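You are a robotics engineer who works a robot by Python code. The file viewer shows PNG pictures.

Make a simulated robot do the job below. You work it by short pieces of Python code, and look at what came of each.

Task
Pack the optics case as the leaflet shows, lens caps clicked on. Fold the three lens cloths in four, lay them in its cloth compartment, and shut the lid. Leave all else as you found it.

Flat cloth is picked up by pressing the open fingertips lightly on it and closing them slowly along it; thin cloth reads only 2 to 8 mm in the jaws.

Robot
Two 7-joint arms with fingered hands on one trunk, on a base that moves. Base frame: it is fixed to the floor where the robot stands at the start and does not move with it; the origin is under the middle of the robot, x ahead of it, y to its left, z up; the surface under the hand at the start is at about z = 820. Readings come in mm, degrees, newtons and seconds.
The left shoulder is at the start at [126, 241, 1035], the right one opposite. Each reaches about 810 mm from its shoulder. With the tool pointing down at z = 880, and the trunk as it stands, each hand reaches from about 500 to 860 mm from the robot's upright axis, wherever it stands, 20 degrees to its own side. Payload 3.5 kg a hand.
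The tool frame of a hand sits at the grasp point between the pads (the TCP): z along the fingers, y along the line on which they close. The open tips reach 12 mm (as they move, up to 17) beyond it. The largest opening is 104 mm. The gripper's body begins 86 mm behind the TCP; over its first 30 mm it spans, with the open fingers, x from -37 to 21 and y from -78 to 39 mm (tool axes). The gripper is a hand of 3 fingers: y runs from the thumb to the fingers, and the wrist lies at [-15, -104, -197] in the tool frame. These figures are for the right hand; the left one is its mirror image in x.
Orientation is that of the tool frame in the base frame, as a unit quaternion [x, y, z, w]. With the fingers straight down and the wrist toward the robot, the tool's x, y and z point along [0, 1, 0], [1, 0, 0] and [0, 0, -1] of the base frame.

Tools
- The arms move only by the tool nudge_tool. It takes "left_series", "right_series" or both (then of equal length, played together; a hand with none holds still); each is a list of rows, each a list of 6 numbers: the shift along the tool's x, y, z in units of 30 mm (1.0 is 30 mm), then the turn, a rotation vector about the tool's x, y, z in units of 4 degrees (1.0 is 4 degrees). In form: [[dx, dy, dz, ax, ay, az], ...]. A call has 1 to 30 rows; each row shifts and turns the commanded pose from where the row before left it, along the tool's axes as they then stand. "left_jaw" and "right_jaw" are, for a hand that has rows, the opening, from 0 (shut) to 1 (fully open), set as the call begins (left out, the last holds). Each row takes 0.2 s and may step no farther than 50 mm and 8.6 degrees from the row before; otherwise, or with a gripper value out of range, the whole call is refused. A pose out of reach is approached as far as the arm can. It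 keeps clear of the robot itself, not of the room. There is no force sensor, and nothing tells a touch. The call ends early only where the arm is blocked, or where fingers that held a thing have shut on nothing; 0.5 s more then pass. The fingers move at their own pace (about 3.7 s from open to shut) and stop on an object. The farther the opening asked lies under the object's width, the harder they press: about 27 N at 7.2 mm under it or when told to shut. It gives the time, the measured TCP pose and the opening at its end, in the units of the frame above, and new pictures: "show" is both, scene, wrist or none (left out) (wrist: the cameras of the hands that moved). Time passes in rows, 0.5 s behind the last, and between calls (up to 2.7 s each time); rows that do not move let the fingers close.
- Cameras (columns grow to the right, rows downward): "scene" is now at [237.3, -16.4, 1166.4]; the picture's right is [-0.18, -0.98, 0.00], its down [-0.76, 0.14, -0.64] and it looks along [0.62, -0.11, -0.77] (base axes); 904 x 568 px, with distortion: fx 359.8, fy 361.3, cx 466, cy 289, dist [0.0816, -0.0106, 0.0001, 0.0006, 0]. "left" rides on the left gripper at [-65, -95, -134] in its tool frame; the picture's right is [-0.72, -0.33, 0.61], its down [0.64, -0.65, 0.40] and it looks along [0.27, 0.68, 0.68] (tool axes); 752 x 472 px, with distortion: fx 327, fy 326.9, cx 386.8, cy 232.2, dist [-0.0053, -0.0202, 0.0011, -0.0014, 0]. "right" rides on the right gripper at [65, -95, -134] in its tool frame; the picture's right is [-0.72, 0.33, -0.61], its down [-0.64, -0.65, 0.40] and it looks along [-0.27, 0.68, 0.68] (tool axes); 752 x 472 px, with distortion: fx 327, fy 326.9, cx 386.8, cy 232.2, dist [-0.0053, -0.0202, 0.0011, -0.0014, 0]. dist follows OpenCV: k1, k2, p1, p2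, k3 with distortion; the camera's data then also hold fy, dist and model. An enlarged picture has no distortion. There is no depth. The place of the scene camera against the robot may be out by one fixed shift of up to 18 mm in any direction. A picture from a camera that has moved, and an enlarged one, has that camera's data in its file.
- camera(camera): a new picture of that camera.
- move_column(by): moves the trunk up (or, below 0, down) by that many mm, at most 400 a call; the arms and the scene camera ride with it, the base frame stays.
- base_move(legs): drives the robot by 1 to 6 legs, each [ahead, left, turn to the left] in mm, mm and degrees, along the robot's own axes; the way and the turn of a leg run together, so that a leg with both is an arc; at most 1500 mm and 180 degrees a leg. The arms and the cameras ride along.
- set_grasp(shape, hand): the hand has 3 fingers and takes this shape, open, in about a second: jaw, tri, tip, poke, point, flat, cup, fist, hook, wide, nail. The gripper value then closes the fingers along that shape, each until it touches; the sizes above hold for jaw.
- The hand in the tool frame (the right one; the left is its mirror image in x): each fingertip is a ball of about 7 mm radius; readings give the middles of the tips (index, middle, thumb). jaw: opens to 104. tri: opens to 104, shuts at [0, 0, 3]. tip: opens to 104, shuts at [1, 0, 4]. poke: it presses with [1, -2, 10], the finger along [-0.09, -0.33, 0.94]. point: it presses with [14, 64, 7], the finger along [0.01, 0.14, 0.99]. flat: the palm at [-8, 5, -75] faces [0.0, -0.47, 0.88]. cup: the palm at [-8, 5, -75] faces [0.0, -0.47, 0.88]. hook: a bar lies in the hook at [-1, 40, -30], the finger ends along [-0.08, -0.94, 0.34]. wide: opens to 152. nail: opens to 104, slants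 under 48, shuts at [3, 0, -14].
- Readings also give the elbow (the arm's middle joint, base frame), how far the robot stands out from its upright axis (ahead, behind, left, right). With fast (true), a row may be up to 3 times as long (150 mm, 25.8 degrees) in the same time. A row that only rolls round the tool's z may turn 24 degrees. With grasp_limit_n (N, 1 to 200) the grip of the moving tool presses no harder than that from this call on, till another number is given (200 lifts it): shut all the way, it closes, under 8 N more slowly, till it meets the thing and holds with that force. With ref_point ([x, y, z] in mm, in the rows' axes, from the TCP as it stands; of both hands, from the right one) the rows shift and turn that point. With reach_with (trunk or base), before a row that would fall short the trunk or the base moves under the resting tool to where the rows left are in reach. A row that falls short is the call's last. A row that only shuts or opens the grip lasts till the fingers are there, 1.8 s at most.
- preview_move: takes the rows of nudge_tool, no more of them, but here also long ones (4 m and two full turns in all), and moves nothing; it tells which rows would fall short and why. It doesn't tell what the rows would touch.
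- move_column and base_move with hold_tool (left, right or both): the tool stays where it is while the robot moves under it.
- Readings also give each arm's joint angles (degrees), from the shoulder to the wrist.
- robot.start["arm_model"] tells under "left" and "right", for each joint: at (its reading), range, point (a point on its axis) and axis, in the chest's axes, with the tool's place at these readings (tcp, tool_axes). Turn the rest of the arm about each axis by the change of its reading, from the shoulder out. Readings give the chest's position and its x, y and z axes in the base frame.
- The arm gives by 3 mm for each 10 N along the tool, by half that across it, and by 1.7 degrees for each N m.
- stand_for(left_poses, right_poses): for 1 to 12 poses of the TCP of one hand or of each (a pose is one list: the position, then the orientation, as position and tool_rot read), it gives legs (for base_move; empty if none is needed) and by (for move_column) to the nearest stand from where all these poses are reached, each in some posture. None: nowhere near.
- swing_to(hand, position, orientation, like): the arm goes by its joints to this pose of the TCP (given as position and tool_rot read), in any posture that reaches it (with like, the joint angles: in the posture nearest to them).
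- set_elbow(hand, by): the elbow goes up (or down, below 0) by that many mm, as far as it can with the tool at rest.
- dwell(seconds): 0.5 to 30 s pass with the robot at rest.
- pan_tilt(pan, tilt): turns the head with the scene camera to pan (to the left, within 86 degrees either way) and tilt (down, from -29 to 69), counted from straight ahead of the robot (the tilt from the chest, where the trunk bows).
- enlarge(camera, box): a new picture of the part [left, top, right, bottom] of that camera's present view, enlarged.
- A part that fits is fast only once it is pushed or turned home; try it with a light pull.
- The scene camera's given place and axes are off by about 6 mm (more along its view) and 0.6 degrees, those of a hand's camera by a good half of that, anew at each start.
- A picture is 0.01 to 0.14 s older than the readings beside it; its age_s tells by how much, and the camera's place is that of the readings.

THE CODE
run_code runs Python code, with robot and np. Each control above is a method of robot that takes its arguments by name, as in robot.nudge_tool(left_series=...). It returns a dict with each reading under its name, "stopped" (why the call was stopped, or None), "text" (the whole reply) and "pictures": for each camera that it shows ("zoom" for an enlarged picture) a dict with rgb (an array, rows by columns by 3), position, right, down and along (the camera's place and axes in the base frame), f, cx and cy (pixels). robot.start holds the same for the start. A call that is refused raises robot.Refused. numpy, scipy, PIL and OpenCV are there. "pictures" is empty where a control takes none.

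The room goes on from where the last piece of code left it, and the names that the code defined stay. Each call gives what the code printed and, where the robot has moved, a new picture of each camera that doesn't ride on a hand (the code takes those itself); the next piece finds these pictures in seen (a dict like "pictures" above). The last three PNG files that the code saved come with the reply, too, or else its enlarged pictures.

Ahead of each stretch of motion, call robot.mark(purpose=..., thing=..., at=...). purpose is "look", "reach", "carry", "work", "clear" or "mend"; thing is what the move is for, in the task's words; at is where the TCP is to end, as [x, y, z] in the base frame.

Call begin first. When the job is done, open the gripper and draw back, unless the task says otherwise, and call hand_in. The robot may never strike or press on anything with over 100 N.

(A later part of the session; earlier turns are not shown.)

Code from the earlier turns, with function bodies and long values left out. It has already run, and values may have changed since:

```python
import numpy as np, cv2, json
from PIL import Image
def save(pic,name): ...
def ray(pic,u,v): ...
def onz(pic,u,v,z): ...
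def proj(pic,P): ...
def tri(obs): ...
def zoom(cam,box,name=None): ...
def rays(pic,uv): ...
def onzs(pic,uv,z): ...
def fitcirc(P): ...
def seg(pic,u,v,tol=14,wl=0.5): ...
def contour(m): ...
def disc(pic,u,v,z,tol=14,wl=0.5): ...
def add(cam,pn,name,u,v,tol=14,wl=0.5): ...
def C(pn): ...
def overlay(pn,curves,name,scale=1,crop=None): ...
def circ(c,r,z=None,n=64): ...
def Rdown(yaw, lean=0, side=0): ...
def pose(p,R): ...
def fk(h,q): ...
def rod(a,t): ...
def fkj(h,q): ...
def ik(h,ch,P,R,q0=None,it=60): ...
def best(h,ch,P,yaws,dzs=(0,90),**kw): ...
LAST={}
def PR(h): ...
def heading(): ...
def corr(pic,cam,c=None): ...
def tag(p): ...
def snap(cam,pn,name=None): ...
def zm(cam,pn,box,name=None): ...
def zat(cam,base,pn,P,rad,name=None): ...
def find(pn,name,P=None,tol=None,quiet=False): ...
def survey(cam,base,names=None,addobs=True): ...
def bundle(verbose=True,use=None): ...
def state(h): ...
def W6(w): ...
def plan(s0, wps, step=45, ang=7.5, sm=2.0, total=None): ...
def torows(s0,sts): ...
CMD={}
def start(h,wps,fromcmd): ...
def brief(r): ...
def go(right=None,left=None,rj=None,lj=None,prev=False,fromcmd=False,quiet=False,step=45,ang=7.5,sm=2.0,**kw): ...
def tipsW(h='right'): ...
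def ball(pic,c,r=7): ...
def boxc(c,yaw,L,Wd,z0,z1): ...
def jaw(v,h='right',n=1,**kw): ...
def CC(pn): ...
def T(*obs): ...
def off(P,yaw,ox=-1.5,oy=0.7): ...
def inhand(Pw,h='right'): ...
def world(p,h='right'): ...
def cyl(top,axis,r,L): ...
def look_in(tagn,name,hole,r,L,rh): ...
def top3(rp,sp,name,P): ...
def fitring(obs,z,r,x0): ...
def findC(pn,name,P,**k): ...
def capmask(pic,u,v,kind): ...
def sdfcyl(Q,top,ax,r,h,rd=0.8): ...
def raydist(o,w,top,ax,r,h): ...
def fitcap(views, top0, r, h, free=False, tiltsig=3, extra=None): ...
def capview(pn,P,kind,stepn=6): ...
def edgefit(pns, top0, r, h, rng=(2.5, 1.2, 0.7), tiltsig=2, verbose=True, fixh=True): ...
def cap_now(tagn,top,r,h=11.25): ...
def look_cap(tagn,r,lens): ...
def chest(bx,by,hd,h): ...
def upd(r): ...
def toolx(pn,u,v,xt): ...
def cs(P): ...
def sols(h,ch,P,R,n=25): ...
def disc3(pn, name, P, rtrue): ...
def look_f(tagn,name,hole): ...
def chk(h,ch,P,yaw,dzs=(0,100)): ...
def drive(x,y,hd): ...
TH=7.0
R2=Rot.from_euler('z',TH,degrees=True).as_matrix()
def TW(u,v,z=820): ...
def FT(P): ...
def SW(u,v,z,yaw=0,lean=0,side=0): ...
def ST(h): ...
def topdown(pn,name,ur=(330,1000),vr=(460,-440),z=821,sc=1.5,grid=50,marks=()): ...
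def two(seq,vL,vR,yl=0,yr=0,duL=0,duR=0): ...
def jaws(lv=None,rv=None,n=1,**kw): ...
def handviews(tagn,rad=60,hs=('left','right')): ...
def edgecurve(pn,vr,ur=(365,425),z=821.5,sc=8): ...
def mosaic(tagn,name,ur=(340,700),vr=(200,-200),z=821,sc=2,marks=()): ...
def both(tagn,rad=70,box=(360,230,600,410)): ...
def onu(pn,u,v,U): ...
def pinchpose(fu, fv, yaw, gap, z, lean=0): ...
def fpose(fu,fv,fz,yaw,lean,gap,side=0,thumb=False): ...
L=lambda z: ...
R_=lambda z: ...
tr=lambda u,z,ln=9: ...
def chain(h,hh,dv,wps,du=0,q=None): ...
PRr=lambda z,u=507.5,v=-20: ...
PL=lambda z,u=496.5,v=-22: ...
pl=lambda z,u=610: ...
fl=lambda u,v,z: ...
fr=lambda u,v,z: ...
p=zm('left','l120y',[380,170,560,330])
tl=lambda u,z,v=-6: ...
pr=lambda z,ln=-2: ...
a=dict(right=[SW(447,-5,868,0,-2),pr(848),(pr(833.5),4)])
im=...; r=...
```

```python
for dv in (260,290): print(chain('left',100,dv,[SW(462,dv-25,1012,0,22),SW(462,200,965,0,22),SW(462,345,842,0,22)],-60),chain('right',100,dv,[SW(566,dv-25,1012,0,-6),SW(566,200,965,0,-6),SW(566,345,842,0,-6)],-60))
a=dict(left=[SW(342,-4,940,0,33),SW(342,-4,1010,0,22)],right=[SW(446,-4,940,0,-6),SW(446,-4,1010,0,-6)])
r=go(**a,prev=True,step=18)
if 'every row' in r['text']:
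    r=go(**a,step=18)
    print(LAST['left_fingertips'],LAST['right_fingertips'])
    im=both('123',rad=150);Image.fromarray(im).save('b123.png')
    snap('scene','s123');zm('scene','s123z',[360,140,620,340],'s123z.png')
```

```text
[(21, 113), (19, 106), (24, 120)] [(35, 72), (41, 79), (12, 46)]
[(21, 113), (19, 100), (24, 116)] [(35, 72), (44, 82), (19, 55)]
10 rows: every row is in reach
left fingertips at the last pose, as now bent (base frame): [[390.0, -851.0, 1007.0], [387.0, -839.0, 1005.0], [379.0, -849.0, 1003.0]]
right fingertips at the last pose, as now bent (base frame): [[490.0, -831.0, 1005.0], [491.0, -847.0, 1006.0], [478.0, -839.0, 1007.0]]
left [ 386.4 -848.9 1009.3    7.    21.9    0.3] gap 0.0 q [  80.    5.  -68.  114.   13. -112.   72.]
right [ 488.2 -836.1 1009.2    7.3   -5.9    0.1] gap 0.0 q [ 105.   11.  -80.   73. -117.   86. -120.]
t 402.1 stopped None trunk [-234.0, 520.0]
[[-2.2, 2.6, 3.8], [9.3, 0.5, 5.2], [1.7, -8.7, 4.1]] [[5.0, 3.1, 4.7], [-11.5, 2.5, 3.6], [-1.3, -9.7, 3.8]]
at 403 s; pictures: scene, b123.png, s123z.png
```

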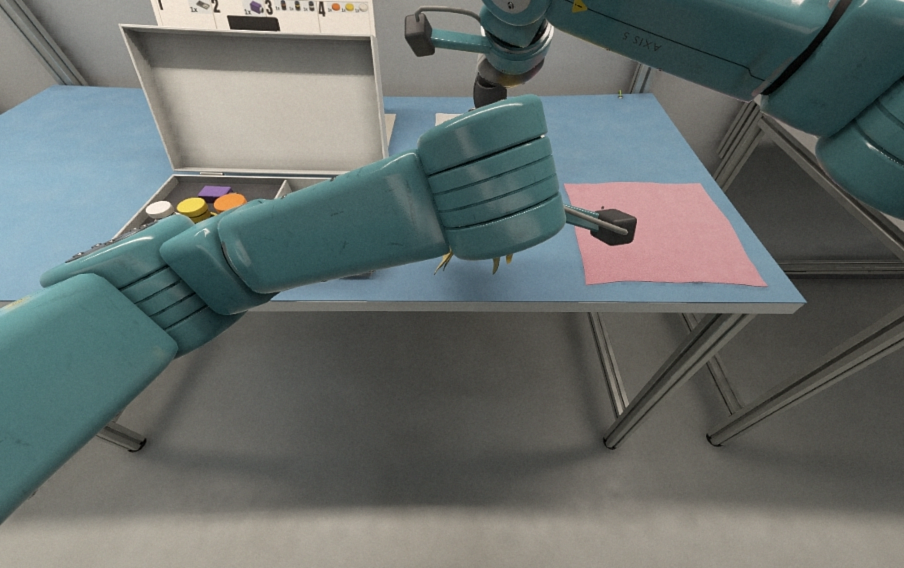

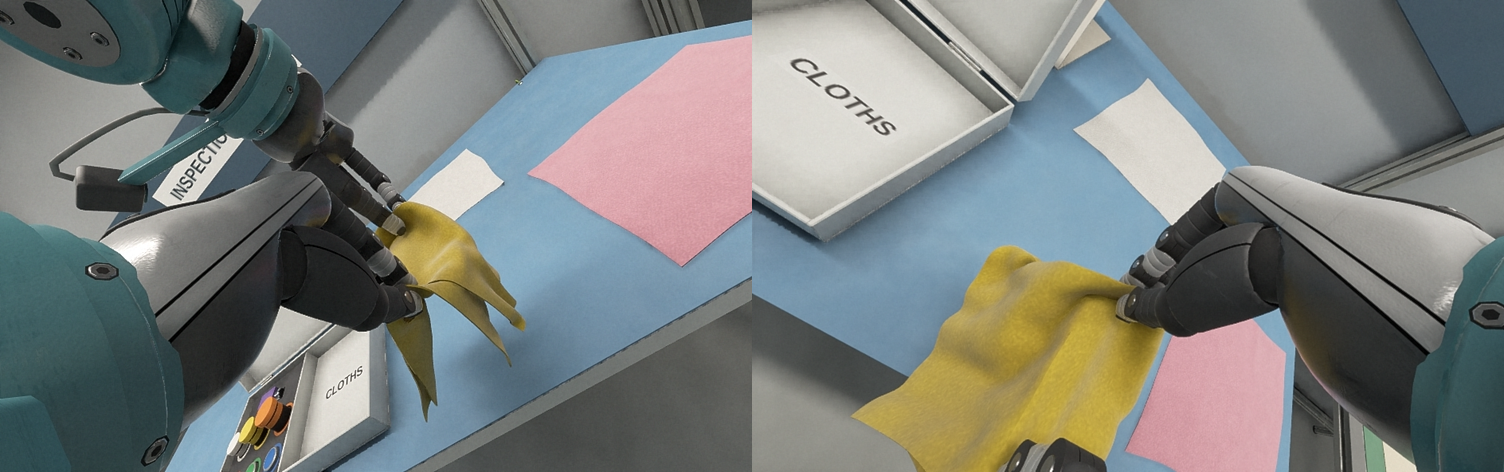

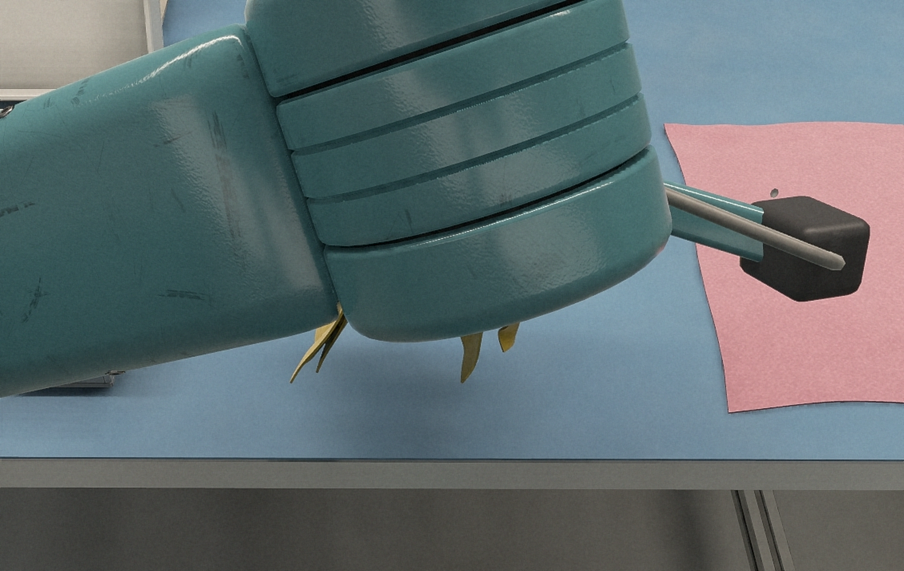

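```python
zm('left','l123z',[360,240,600,440],'l123z.png')
for nm,obs in dict(L1=[('s123z',291,382),('l123_x',426,421)],L2=[('s123z',317,372),('l123_x',437,404)],R1=[('s123z',462,382),('l123_x',511,366)],R2=[('s123z',503,351),('l123_x',523,331)]).items():
    x=T(*obs);print(nm,(FT(x[0]).round(1),x[1:]))
```

```text
L1 (array([329.9,  71.3, 901.7]), ([0.9, 0.9],))
L2 (array([339.7,  59.7, 898.1]), ([0.9, 0.9],))
R1 (array([339.1, -10.2, 891.3]), ([0.6, 0.6],))
R2 (array([360.8, -31.9, 889.3]), ([0.2, 0.2],))
at 404 s; pictures: l123z.png
```

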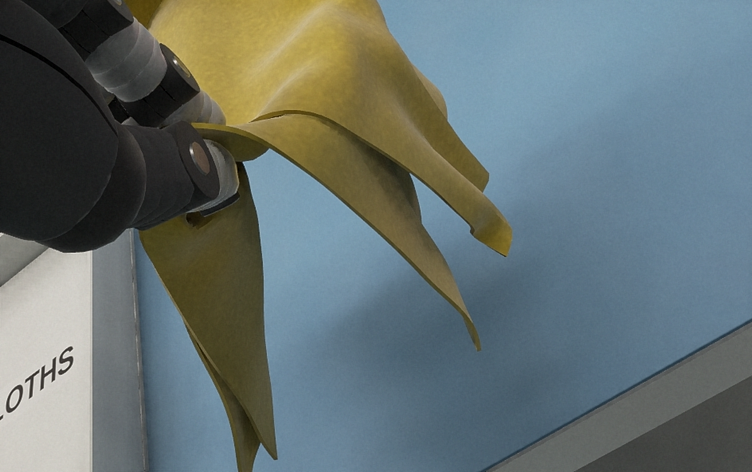

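```python
robot.mark(purpose='carry',thing='yellow lens cloth',at=[float(x) for x in TW(566,345,843)])
r=go(left=[SW(342,-4,948,0,22)],right=[SW(446,-4,948,0,-6)],step=20)
def legs_to(pts,hd=7.5):
    x,y,h0=LAST['robot x, y, heading'];out=[]
    for p in pts:
        b=TW(p[0],p[1],0);d=np.array([b[0]-x,b[1]-y]);a=np.radians((h0+hd)/2)
        out.append([float(d[0]*np.cos(a)+d[1]*np.sin(a)),float(-d[0]*np.sin(a)+d[1]*np.cos(a)),float(hd-h0)]);x,y,h0=b[0],b[1],hd
    return out
lg=legs_to([(-62,90),(-62,280)]);print(lg)
r=upd(robot.base_move(legs=lg));CMD.clear();brief(r);print(r['robot x, y, heading'],ST('left'),ST('right'))
im=both('124',rad=170);Image.fromarray(im).save('b124.png')
```

```text
left [ 385.2 -849.8  948.2    7.2   22.2    0.2] gap 0.0 q [  74.    8.  -75.  113.    7. -107.   77.]
right [ 488.8 -837.2  947.8    6.8   -6.     0. ] gap 0.0 q [  99.   12.  -84.   75. -121.   81. -116.]
t 405.2 stopped None trunk [-234.0, 520.0]
[[117.54025810268368, 70.03029088040878, 0.0], [1.6580417446910332, 189.99276538219246, 0.0]]
left [ 471.1 -576.2  948.3    7.1   22.     0.2] gap 0.0 q [  74.    8.  -75.  113.    7. -107.   77.]
right [ 574.6 -563.4  947.8    6.8   -6.1   -0. ] gap 0.0 q [  99.   12.  -84.   75. -121.   81. -116.]
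t 408.1 stopped None trunk [-234.0, 520.0]
[-53.3, -616.2, 7.3] [460.3 256.6 948.3   0.1  22.    0.2] [564.6 256.7 947.8  -0.2  -6.1  -0. ]
at 409 s; pictures: scene, b124.png
```

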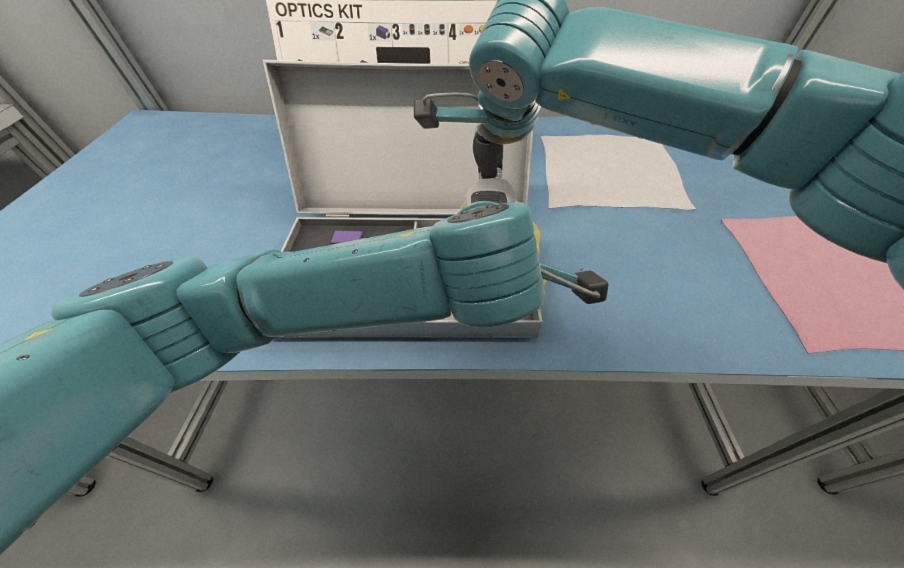

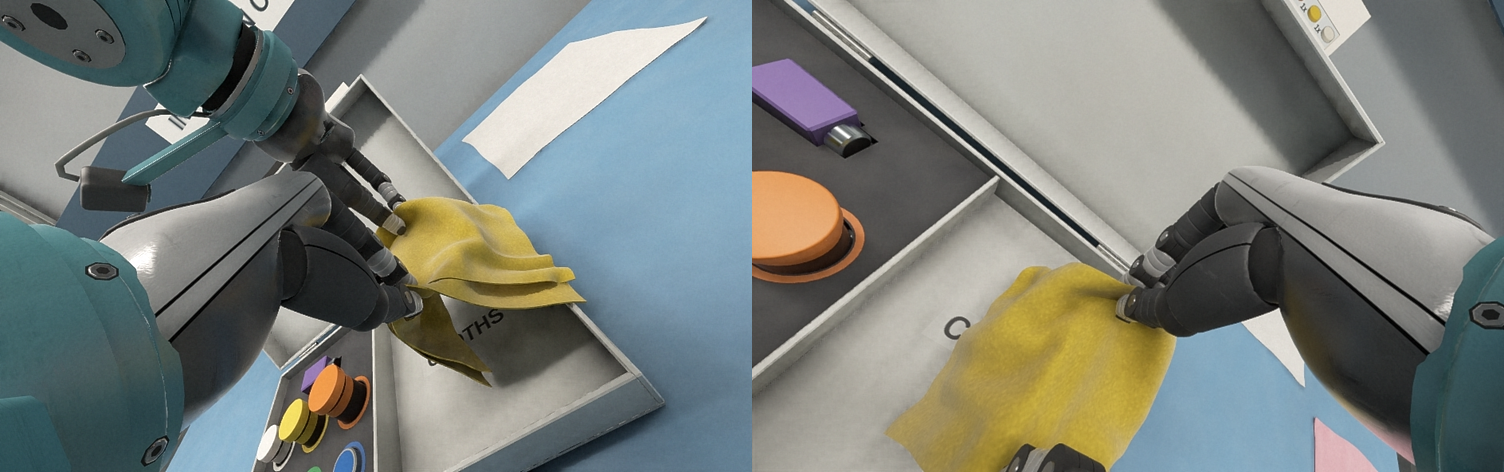

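```python
snap('left','l124');snap('right','r124')
zm('left','l124z',[380,260,580,400],'l124z.png');zm('right','r124z',[100,330,300,472],'r124z.png')
x=T(('l124_x',490,386),('r124_x',886-752,433));print(FT(x[0]).round(1),x[1:])
x=T(('l124_x',488,371),('r124_x',886-752,433));print(FT(x[0]).round(1),x[1:])
for px in ((490,386),(488,371),(585,301)):
    o,w=ray(C('l124_x'),*px);print([FT(o+w*(z-o[2])/w[2]).round() for z in (825,835,845,858)])
```

```text
[452.6 295.2 816.7] ([18.6, 18.6],)
[455.6 291.5 828.2] ([22.8, 22.8],)
[array([456., 275., 825.]), array([449., 271., 835.]), array([443., 267., 845.]), array([435., 262., 858.])]
[array([467., 272., 825.]), array([460., 268., 835.]), array([454., 264., 845.]), array([445., 260., 858.])]
[array([474., 177., 825.]), array([466., 178., 835.]), array([459., 178., 845.]), array([450., 179., 858.])]
at 410 s; pictures: l124z.png, r124z.png
```

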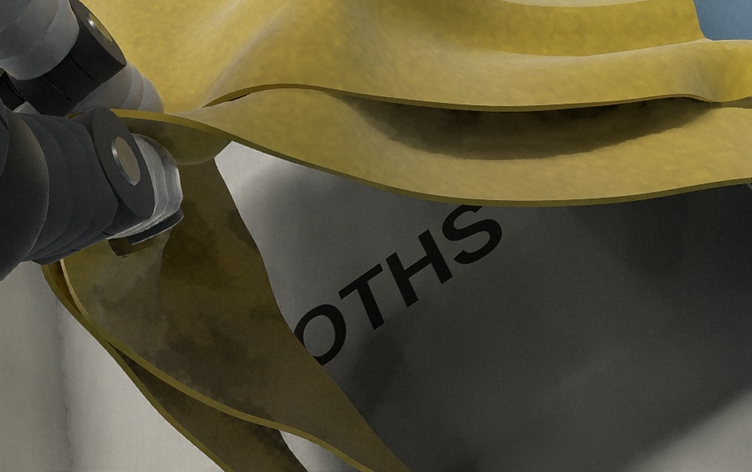

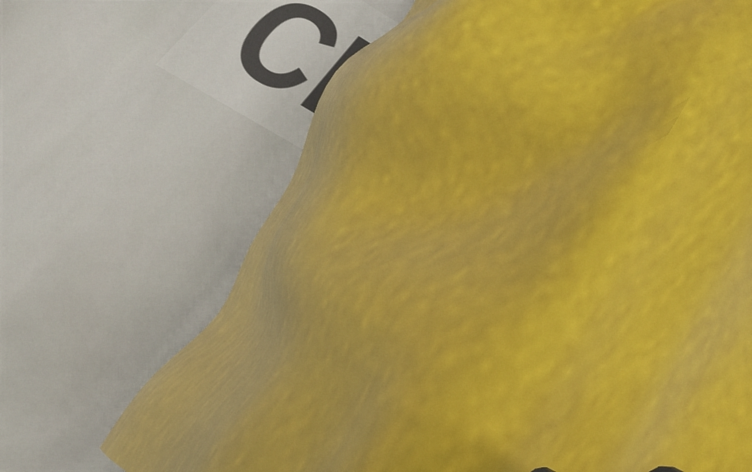

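```python
seq=[(200,948),(200,938),(245,926),(298,887),(344,846)]
a=dict(left=[SW(462,v,z,0,22) for v,z in seq],right=[SW(566,v,z,0,-6) for v,z in seq])
r=go(**a,prev=True,step=16,sm=1)
if 'every row' in r['text']:
    r=go(left=a['left'][:2],right=a['right'][:2],step=16,sm=1)
    im=both('125',rad=150);Image.fromarray(im).save('b125.png')
    o,w=ray(C('l125_x'),376,236)
```

```text
17 rows: every row is in reach
left fingertips at the last pose, as now bent (base frame): [[466.0, -491.0, 844.0], [463.0, -479.0, 842.0], [454.0, -489.0, 839.0]]
right fingertips at the last pose, as now bent (base frame): [[566.0, -471.0, 842.0], [567.0, -487.0, 842.0], [554.0, -480.0, 843.0]]
left [ 479.7 -631.5  938.2    7.2   22.2    0.2] gap 0.0 q [  78.   -2.  -80.  102.    8. -104.   82.]
right [ 582.8 -619.4  938.2    6.7   -6.1   -0.1] gap 0.0 q [  98.   22.  -84.   82. -120.   80. -118.]
t 411.3 stopped None trunk [-234.0, 520.0]
at 412 s; pictures: scene, b125.png
```

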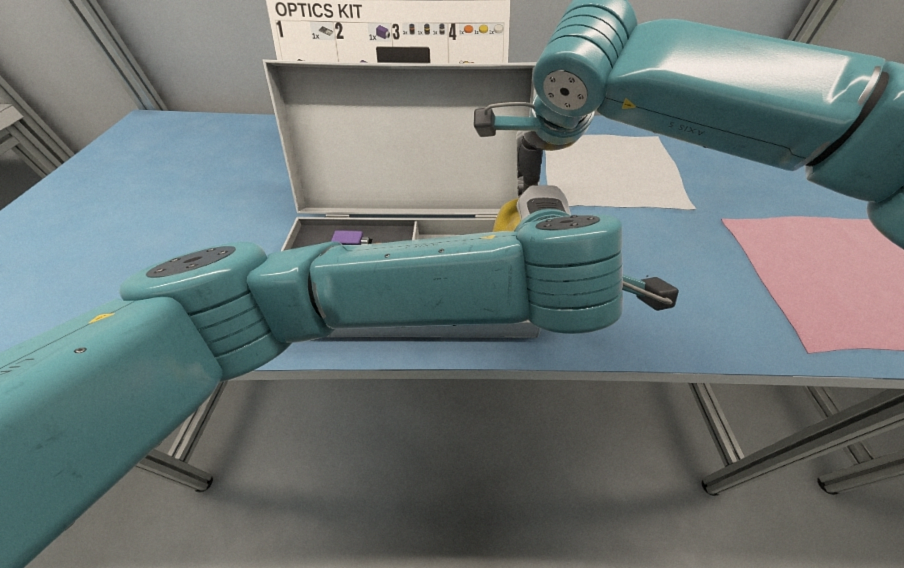

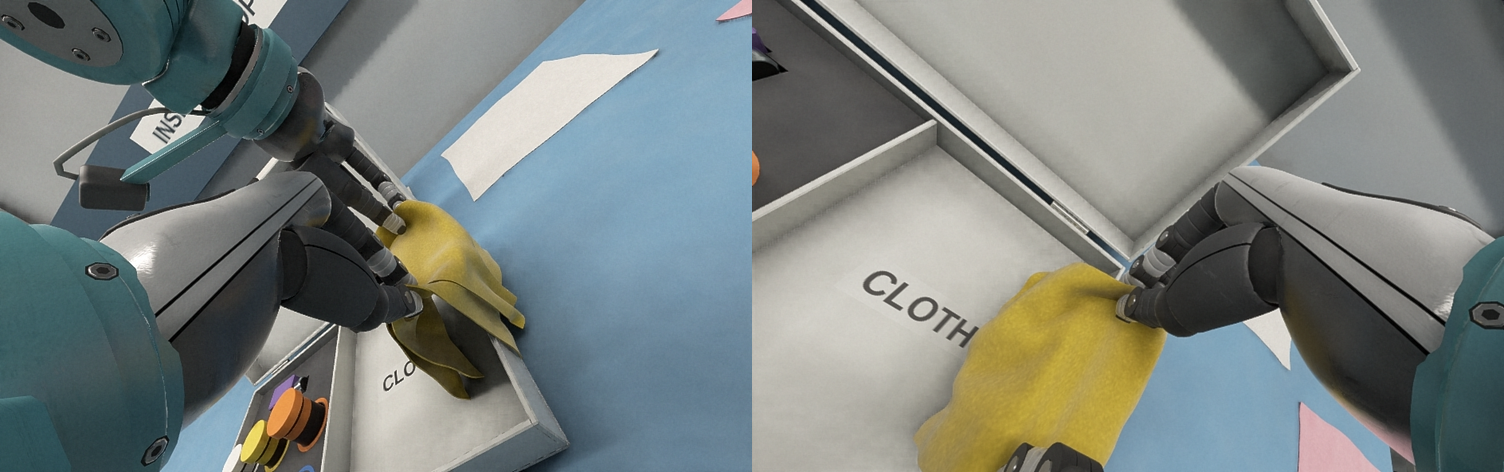

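```python
for px in ((468,398),(483,378)):
    o,w=ray(C('l125_x'),*px);print([FT(o+w*(z-o[2])/w[2]).round() for z in (825,835)])
zm('left','l125z',[370,250,610,420],'l125z.png')
```

```text
[array([452., 236., 825.]), array([445., 231., 835.])]
[array([459., 218., 825.]), array([452., 214., 835.])]
at 412 s; pictures: l125z.png
```

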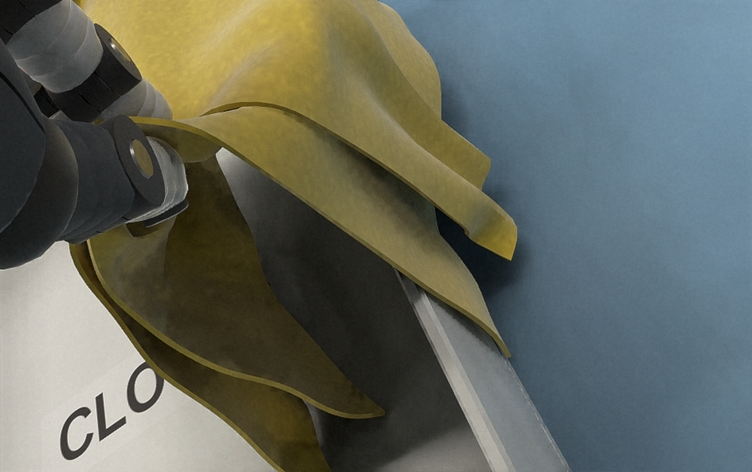

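```python
seq=[(196,947),(180,946),(183,936),(238,925),(296,887),(346,846)]
a=dict(left=[SW(462,v,z,0,22) for v,z in seq],right=[SW(566,v,z,0,-6) for v,z in seq])
r=go(**a,prev=True,step=16,sm=.8)
if 'every row' in r['text']:
    r=go(**a,step=16,sm=.8)
    im=both('126',rad=150);Image.fromarray(im).save('b126.png')
    snap('scene','s126');zm('scene','s126z',[380,190,580,340],'s126z.png')
```

```text
15 rows: every row is in reach
left fingertips at the last pose, as now bent (base frame): [[466.0, -490.0, 843.0], [463.0, -479.0, 841.0], [454.0, -488.0, 838.0]]
right fingertips at the last pose, as now bent (base frame): [[566.0, -469.0, 842.0], [567.0, -485.0, 842.0], [554.0, -478.0, 844.0]]
left [ 462.4 -488.3  845.9    6.8   22.1   -0.4] gap 0.0 q [ 73.  28. -91. 119.   2. -90.  91.]
right [ 564.1 -474.6  846.2    7.2   -5.9   -0.1] gap 0.0 q [  90.   -6.  -90.   54. -128.   71. -114.]
t 415.9 stopped None trunk [-234.0, 520.0]
at 416 s; pictures: scene, b126.png, s126z.png
```

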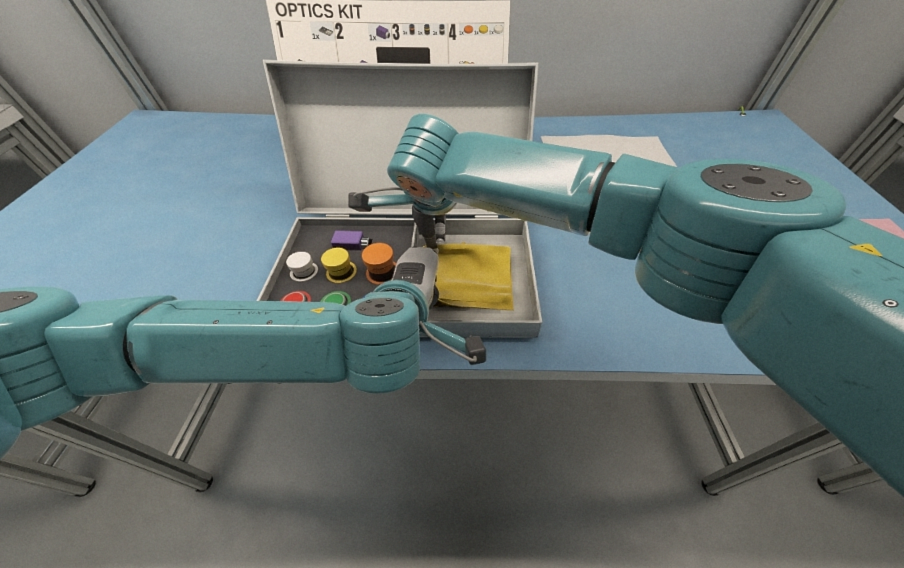

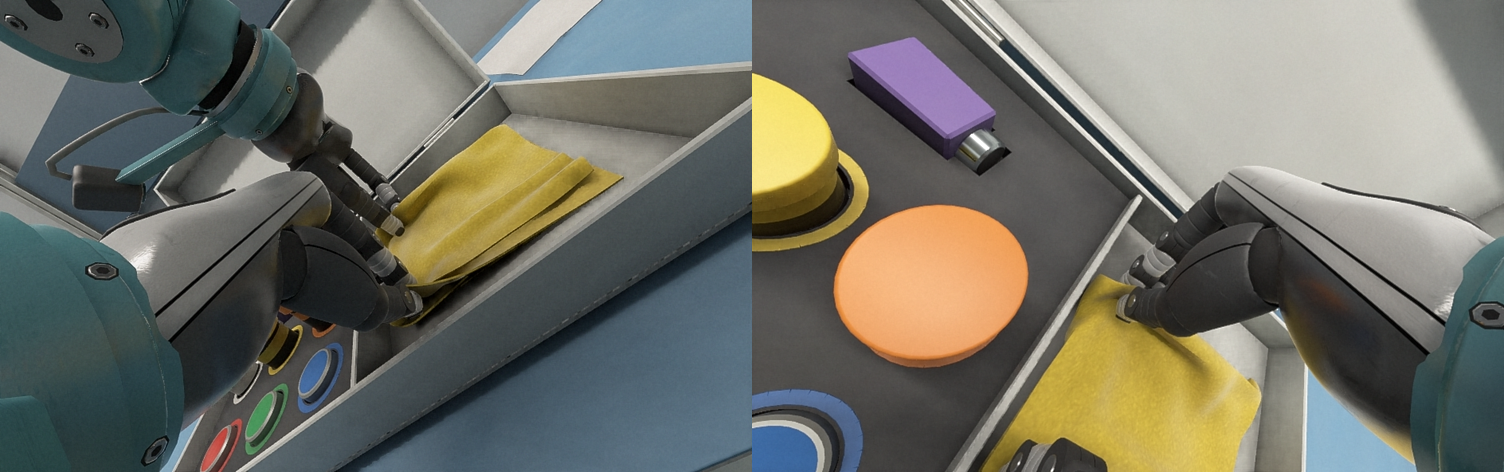

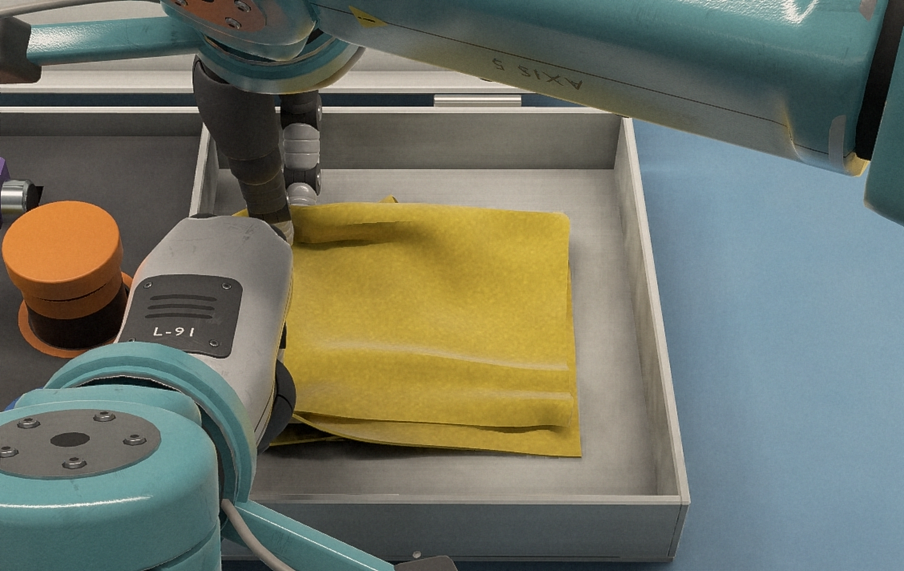

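```python
zm('left','l126z',[380,150,660,340],'l126z.png');zm('right','r126z',[270,220,560,430],'r126z.png')
zm('scene','s126y',[430,230,520,290],'s126y.png')
```

```text
at 416 s; pictures: l126z.png, r126z.png, s126y.png
```

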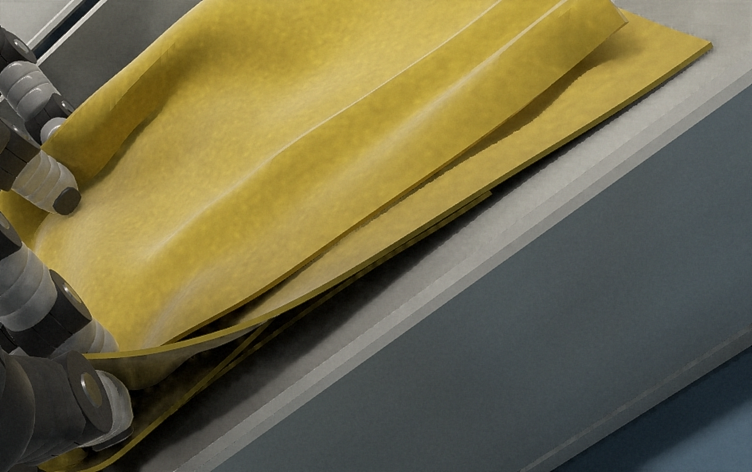

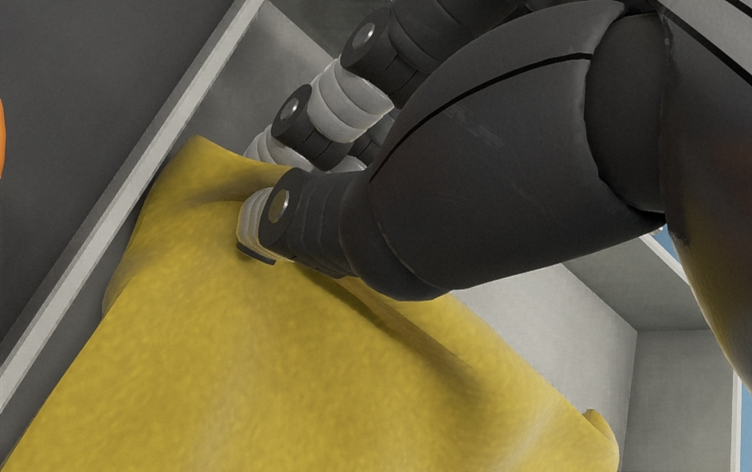

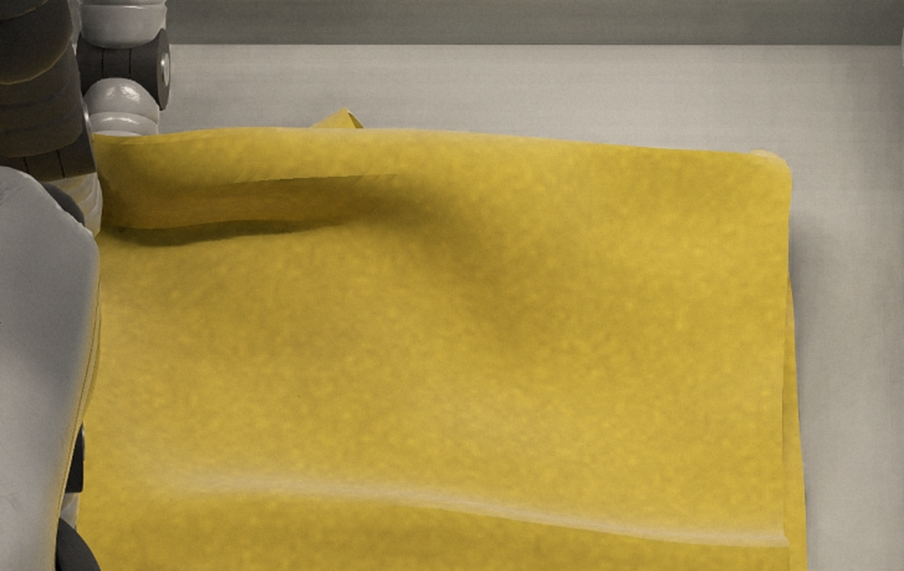

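```python
def hit(pn,px,zs):
    o,w=ray(C(pn),*px);return [FT(o+w*(z-o[2])/w[2]).round() for z in zs]
print('bot near',hit('l126z',(490,190),(825,828)));print('top2 near',hit('l126z',(712,42),(826,830)),hit('s126z',(582,457),(826,830)))
print('top1 near',hit('l126z',(628,22),(830,836)),hit('s126z',(572,432),(830,836)))
x=T(('s126y',346,108),('r126z',592,410));print('far bit',FT(x[0]).round(),x[1:])
print('top far',hit('s126y',(785,160),(830,840)))
print('loop',hit('r126z',(195,137),(835,845)),hit('r126z',(105,312),(830,840)),hit('r126z',(20,440),(830,840)))
```

```text
bot near [array([450., 259., 825.]), array([446., 259., 828.])]
top2 near [array([445., 218., 826.]), array([441., 220., 830.])] [array([444., 217., 826.]), array([441., 217., 830.])]
top1 near [array([458., 221., 830.]), array([450., 225., 836.])] [array([453., 220., 830.]), array([448., 221., 836.])]
far bit [539. 291. 885.] ([5.6, 5.6],)
top far [array([577., 213., 830.]), array([566., 215., 840.])]
loop [array([563., 369., 835.]), array([558., 372., 845.])] [array([523., 364., 830.]), array([520., 367., 840.])] [array([497., 365., 830.]), array([496., 368., 840.])]
at 416 s; pictures: none, as the robot has not moved
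```

```python
print((Rdown(TH,14,30)@np.array([0,0,-100.]))@R2)
sg=-1 if ((Rdown(TH,14,30)@np.array([0,0,-100.]))@R2)[1]<0 else 1
seq=[(325,885,0),(270,950,.2),(205,985,.5),(165,975,.8),(170,940,1),(225,925,1),(280,887,1),(328,847,1)]
a=dict(left=[SW(462,v,z,0,22-8*k,sg*40*k) for v,z,k in seq],right=[SW(566,v,z,0,-6-4*k,sg*15*k) for v,z,k in seq])
r=go(**a,prev=True,step=24,sm=1)
print(a['left'][-1])
```

```text
[-21. -50.  84.]
21 rows: every row is in reach
left fingertips at the last pose, as now bent (base frame): [[467.0, -509.0, 846.0], [466.0, -501.0, 837.0], [455.0, -508.0, 840.0]]
right fingertips at the last pose, as now bent (base frame): [[569.0, -489.0, 842.0], [570.0, -504.0, 846.0], [557.0, -497.0, 846.0]]
[np.float64(464.0831774214024), np.float64(-505.14122560846823), np.float64(846.9999999999999), 7.0, 14, -40]
at 416 s; pictures: scene
```

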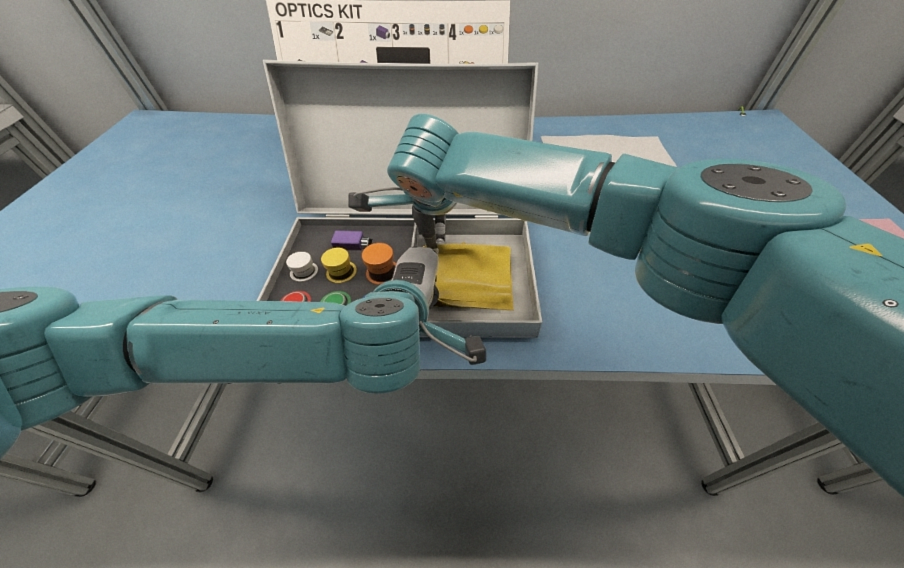

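```python
a=dict(left=[SW(462,v,z,0,22-8*k,-40*k) for v,z,k in seq],right=[SW(566,v,z,0,-6-4*k,-28*k) for v,z,k in seq])
r=go(**a,prev=True,step=24,sm=1)
if 'every row' not in r['text']:
    a['right']=[SW(566,v,z,0,-6-4*k,-18*k) for v,z,k in seq];r=go(**a,prev=True,step=24,sm=1)
if 'every row' in r['text']:
    robot.mark(purpose='mend',thing='yellow lens cloth (even the halves)',at=[float(x) for x in TW(566,328,847)])
    r=go(left=a['left'][:5],right=a['right'][:5],step=24,sm=1)
    im=both('127',rad=150);Image.fromarray(im).save('b127.png')
    snap('scene','s127');zm('scene','s127z',[430,150,660,340],'s127z.png')
```

```text
21 rows: right hand would fall short: row 20, 21 (row 20: joint 2 at its end (1 is at the shoulder); short by 24.0 mm and 0.0 degrees; the last pose is in reach with the trunk moved by -200.0 mm; with reach_with the robot looks for a place from which the rows are in reach)
left fingertips at the last pose, as now bent (base frame): [[467.0, -509.0, 846.0], [466.0, -501.0, 837.0], [455.0, -508.0, 840.0]]
right fingertips at the last pose, as now bent (base frame): [[569.0, -490.0, 841.0], [571.0, -504.0, 848.0], [557.0, -498.0, 846.0]]
21 rows: every row is in reach
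left fingertips at the last pose, as now bent (base frame): [[467.0, -509.0, 846.0], [466.0, -501.0, 837.0], [455.0, -508.0, 840.0]]
right fingertips at the last pose, as now bent (base frame): [[569.0, -489.0, 841.0], [570.0, -504.0, 846.0], [557.0, -497.0, 846.0]]
left [ 484.  -662.3  939.3    7.2   13.6  -39.6] gap 0.0 q [ 68.  14. -72. 110.  13. -67.  97.]
right [ 586.3 -649.4  939.1    7.1  -10.2  -17.6] gap 0.0 q [ 102.   15.  -89.   74. -121.   89. -129.]
t 419.1 stopped None trunk [-234.0, 520.0]
at 420 s; pictures: scene, b127.png, s127z.png
```

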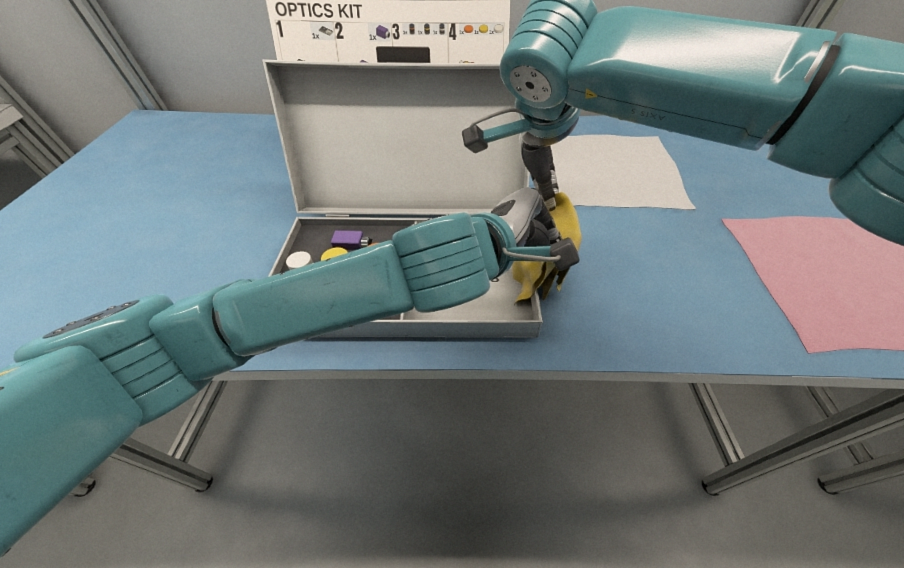

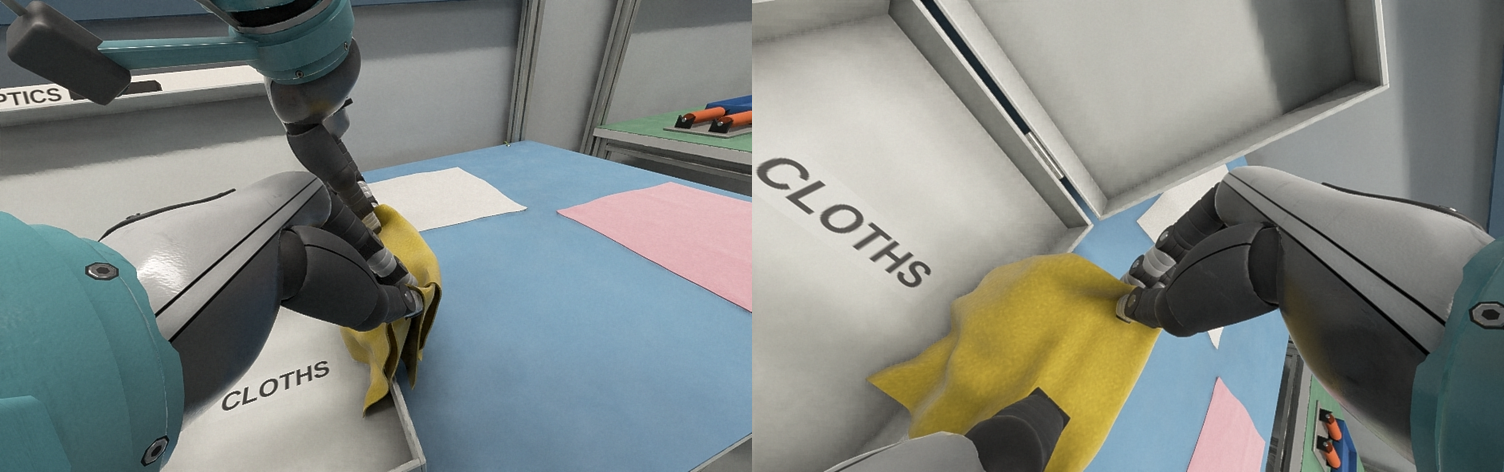

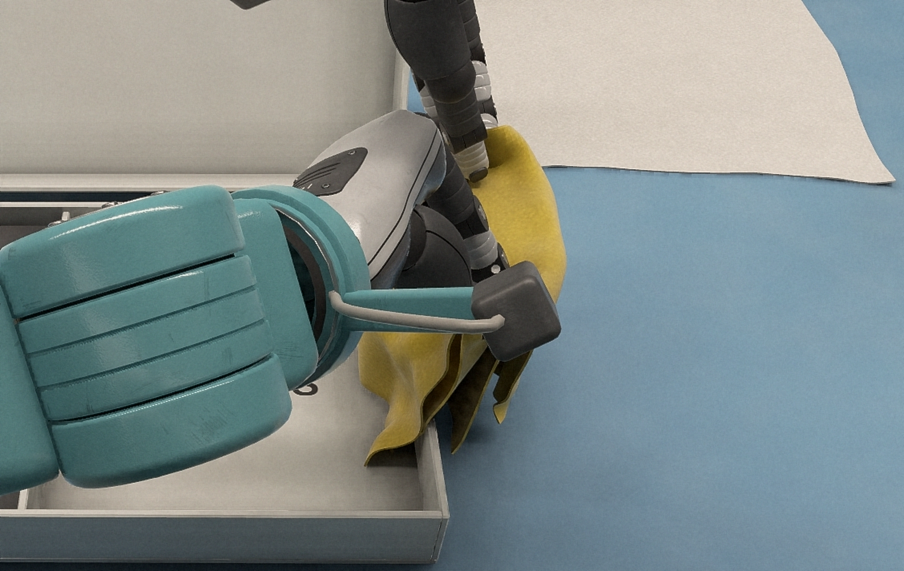

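```python
seq=[(168,978),(125,982),(115,940),(185,925),(240,903),(290,874),(328,847)]
a=dict(left=[SW(462,v,z,0,14,-40) for v,z in seq],right=[SW(566,v,z,0,-10,-18) for v,z in seq])
r=go(**a,prev=True,step=22,sm=1)
if 'every row' in r['text']:
    r=go(**a,step=22,sm=1)
    im=both('128',rad=150);Image.fromarray(im).save('b128.png')
    snap('scene','s128');zm('scene','s128z',[400,210,560,330],'s128z.png')
    zm('left','l128z',[380,150,680,380],'l128z.png')
```

```text
18 rows: every row is in reach
left fingertips at the last pose, as now bent (base frame): [[467.0, -510.0, 845.0], [466.0, -501.0, 836.0], [456.0, -508.0, 840.0]]
right fingertips at the last pose, as now bent (base frame): [[569.0, -489.0, 841.0], [571.0, -504.0, 846.0], [558.0, -497.0, 845.0]]
left [ 464.5 -505.   846.1    7.3   14.2  -40.1] gap 0.0 q [ 54.  44. -71. 116.   8. -41.  98.]
right [ 567.8 -493.5  846.4    7.1   -9.8  -18.1] gap 0.0 q [  92.  -23.  -94.   24. -124.   76. -134.]
t 425.0 stopped None trunk [-234.0, 520.0]
at 425 s; pictures: scene, b128.png, s128z.png, l128z.png
```

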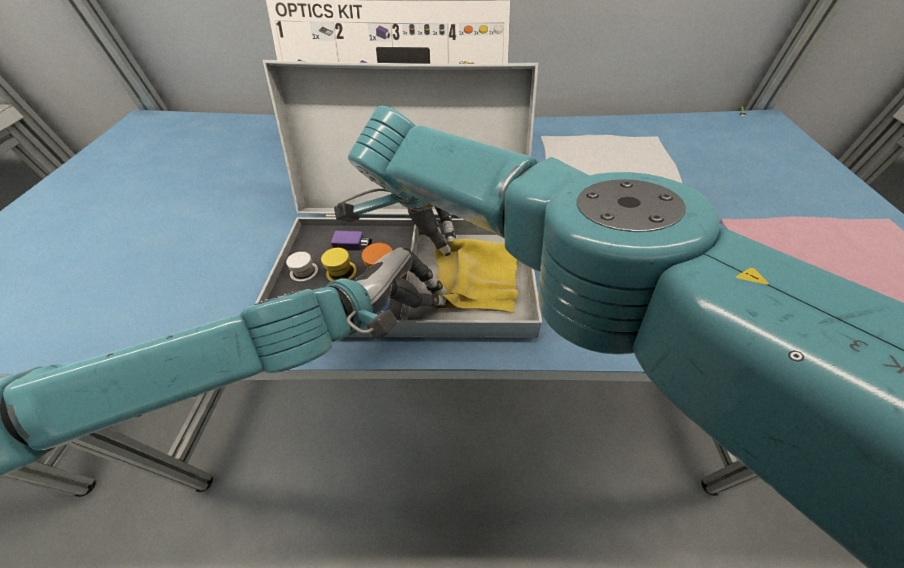

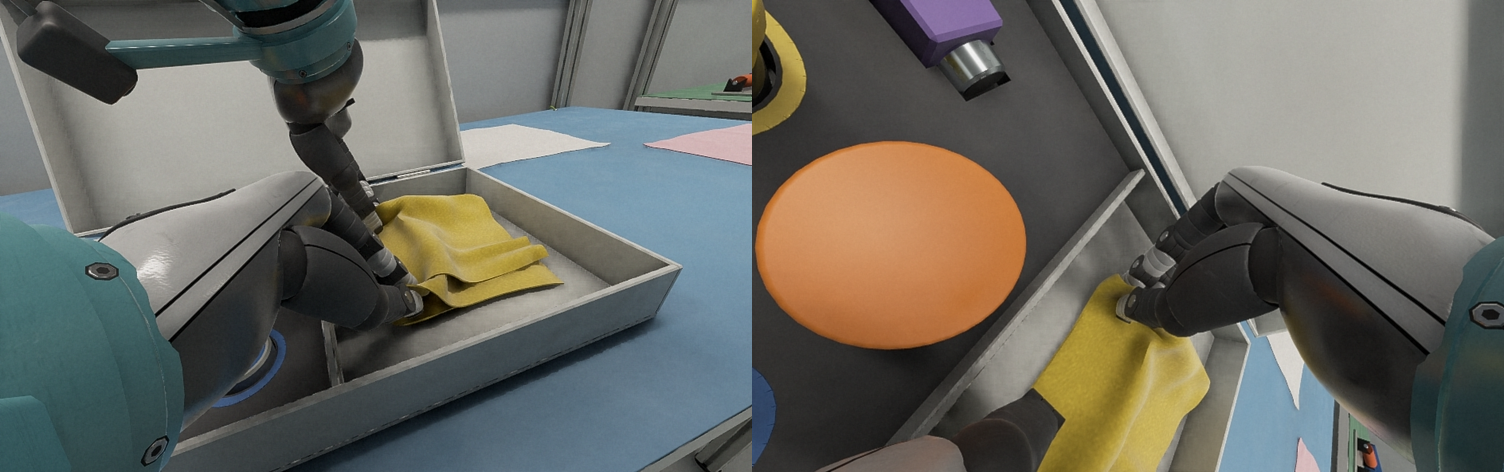

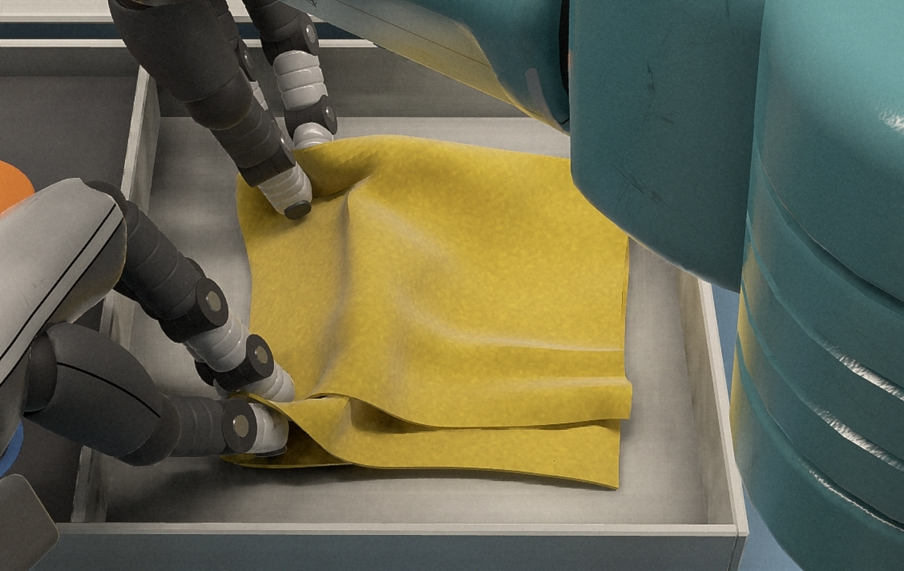

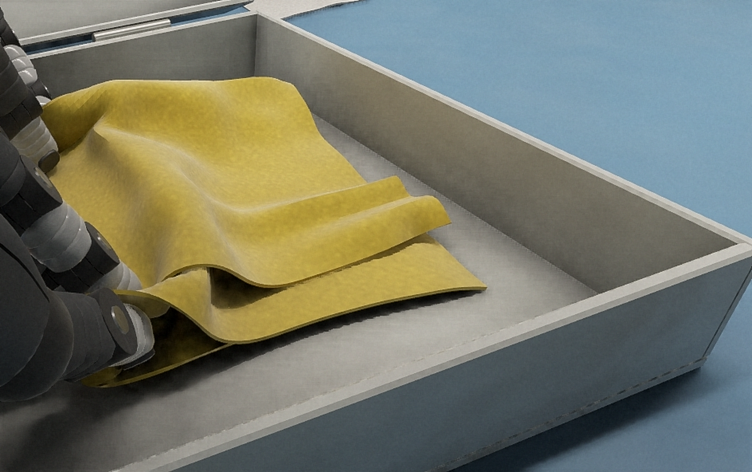

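```python
robot.mark(purpose='clear',thing='yellow lens cloth',at=[float(x) for x in TW(545,300,930)])
r=go(left=[SW(460,328,848,0,13,-39)],right=[SW(566,328,847,0,-10,-18)],step=1,sm=0,lj=.2,rj=.22)
a=dict(left=[SW(452,328,856,0,12,-38),SW(440,325,885,0,14,-30)],right=[SW(566,326,865,0,-10,-15),SW(560,300,915,0,-8,-5)])
r=go(**a,step=12,sm=1)
im=both('129',rad=150);Image.fromarray(im).save('b129.png')
snap('scene','s129');zm('scene','s129z',[400,210,560,330],'s129z.png')
zat('left','l129','l129z',TW(480,275,830),75,'l129z.png')
```

```text
left [ 461.4 -506.1  847.9    6.8   13.1  -39.1] gap 21.3 q [ 57.  44. -73. 117.  10. -43.  98.]
right [ 567.4 -492.6  846.9    7.1   -9.7  -18.1] gap 22.0 q [  92.  -23.  -94.   24. -124.   76. -133.]
t 426.8 stopped None trunk [-234.0, 520.0]
left [ 442.3 -510.9  885.3    7.    13.9  -30. ] gap 21.3 q [ 63.  42. -74. 127.  14. -63.  94.]
right [ 565.  -520.1  915.7    6.8   -8.3   -5.2] gap 22.0 q [  96.    0.  -83.   62. -125.   84. -120.]
t 429.5 stopped None trunk [-234.0, 520.0]
at 430 s; pictures: scene, b129.png, s129z.png, l129z.png
```

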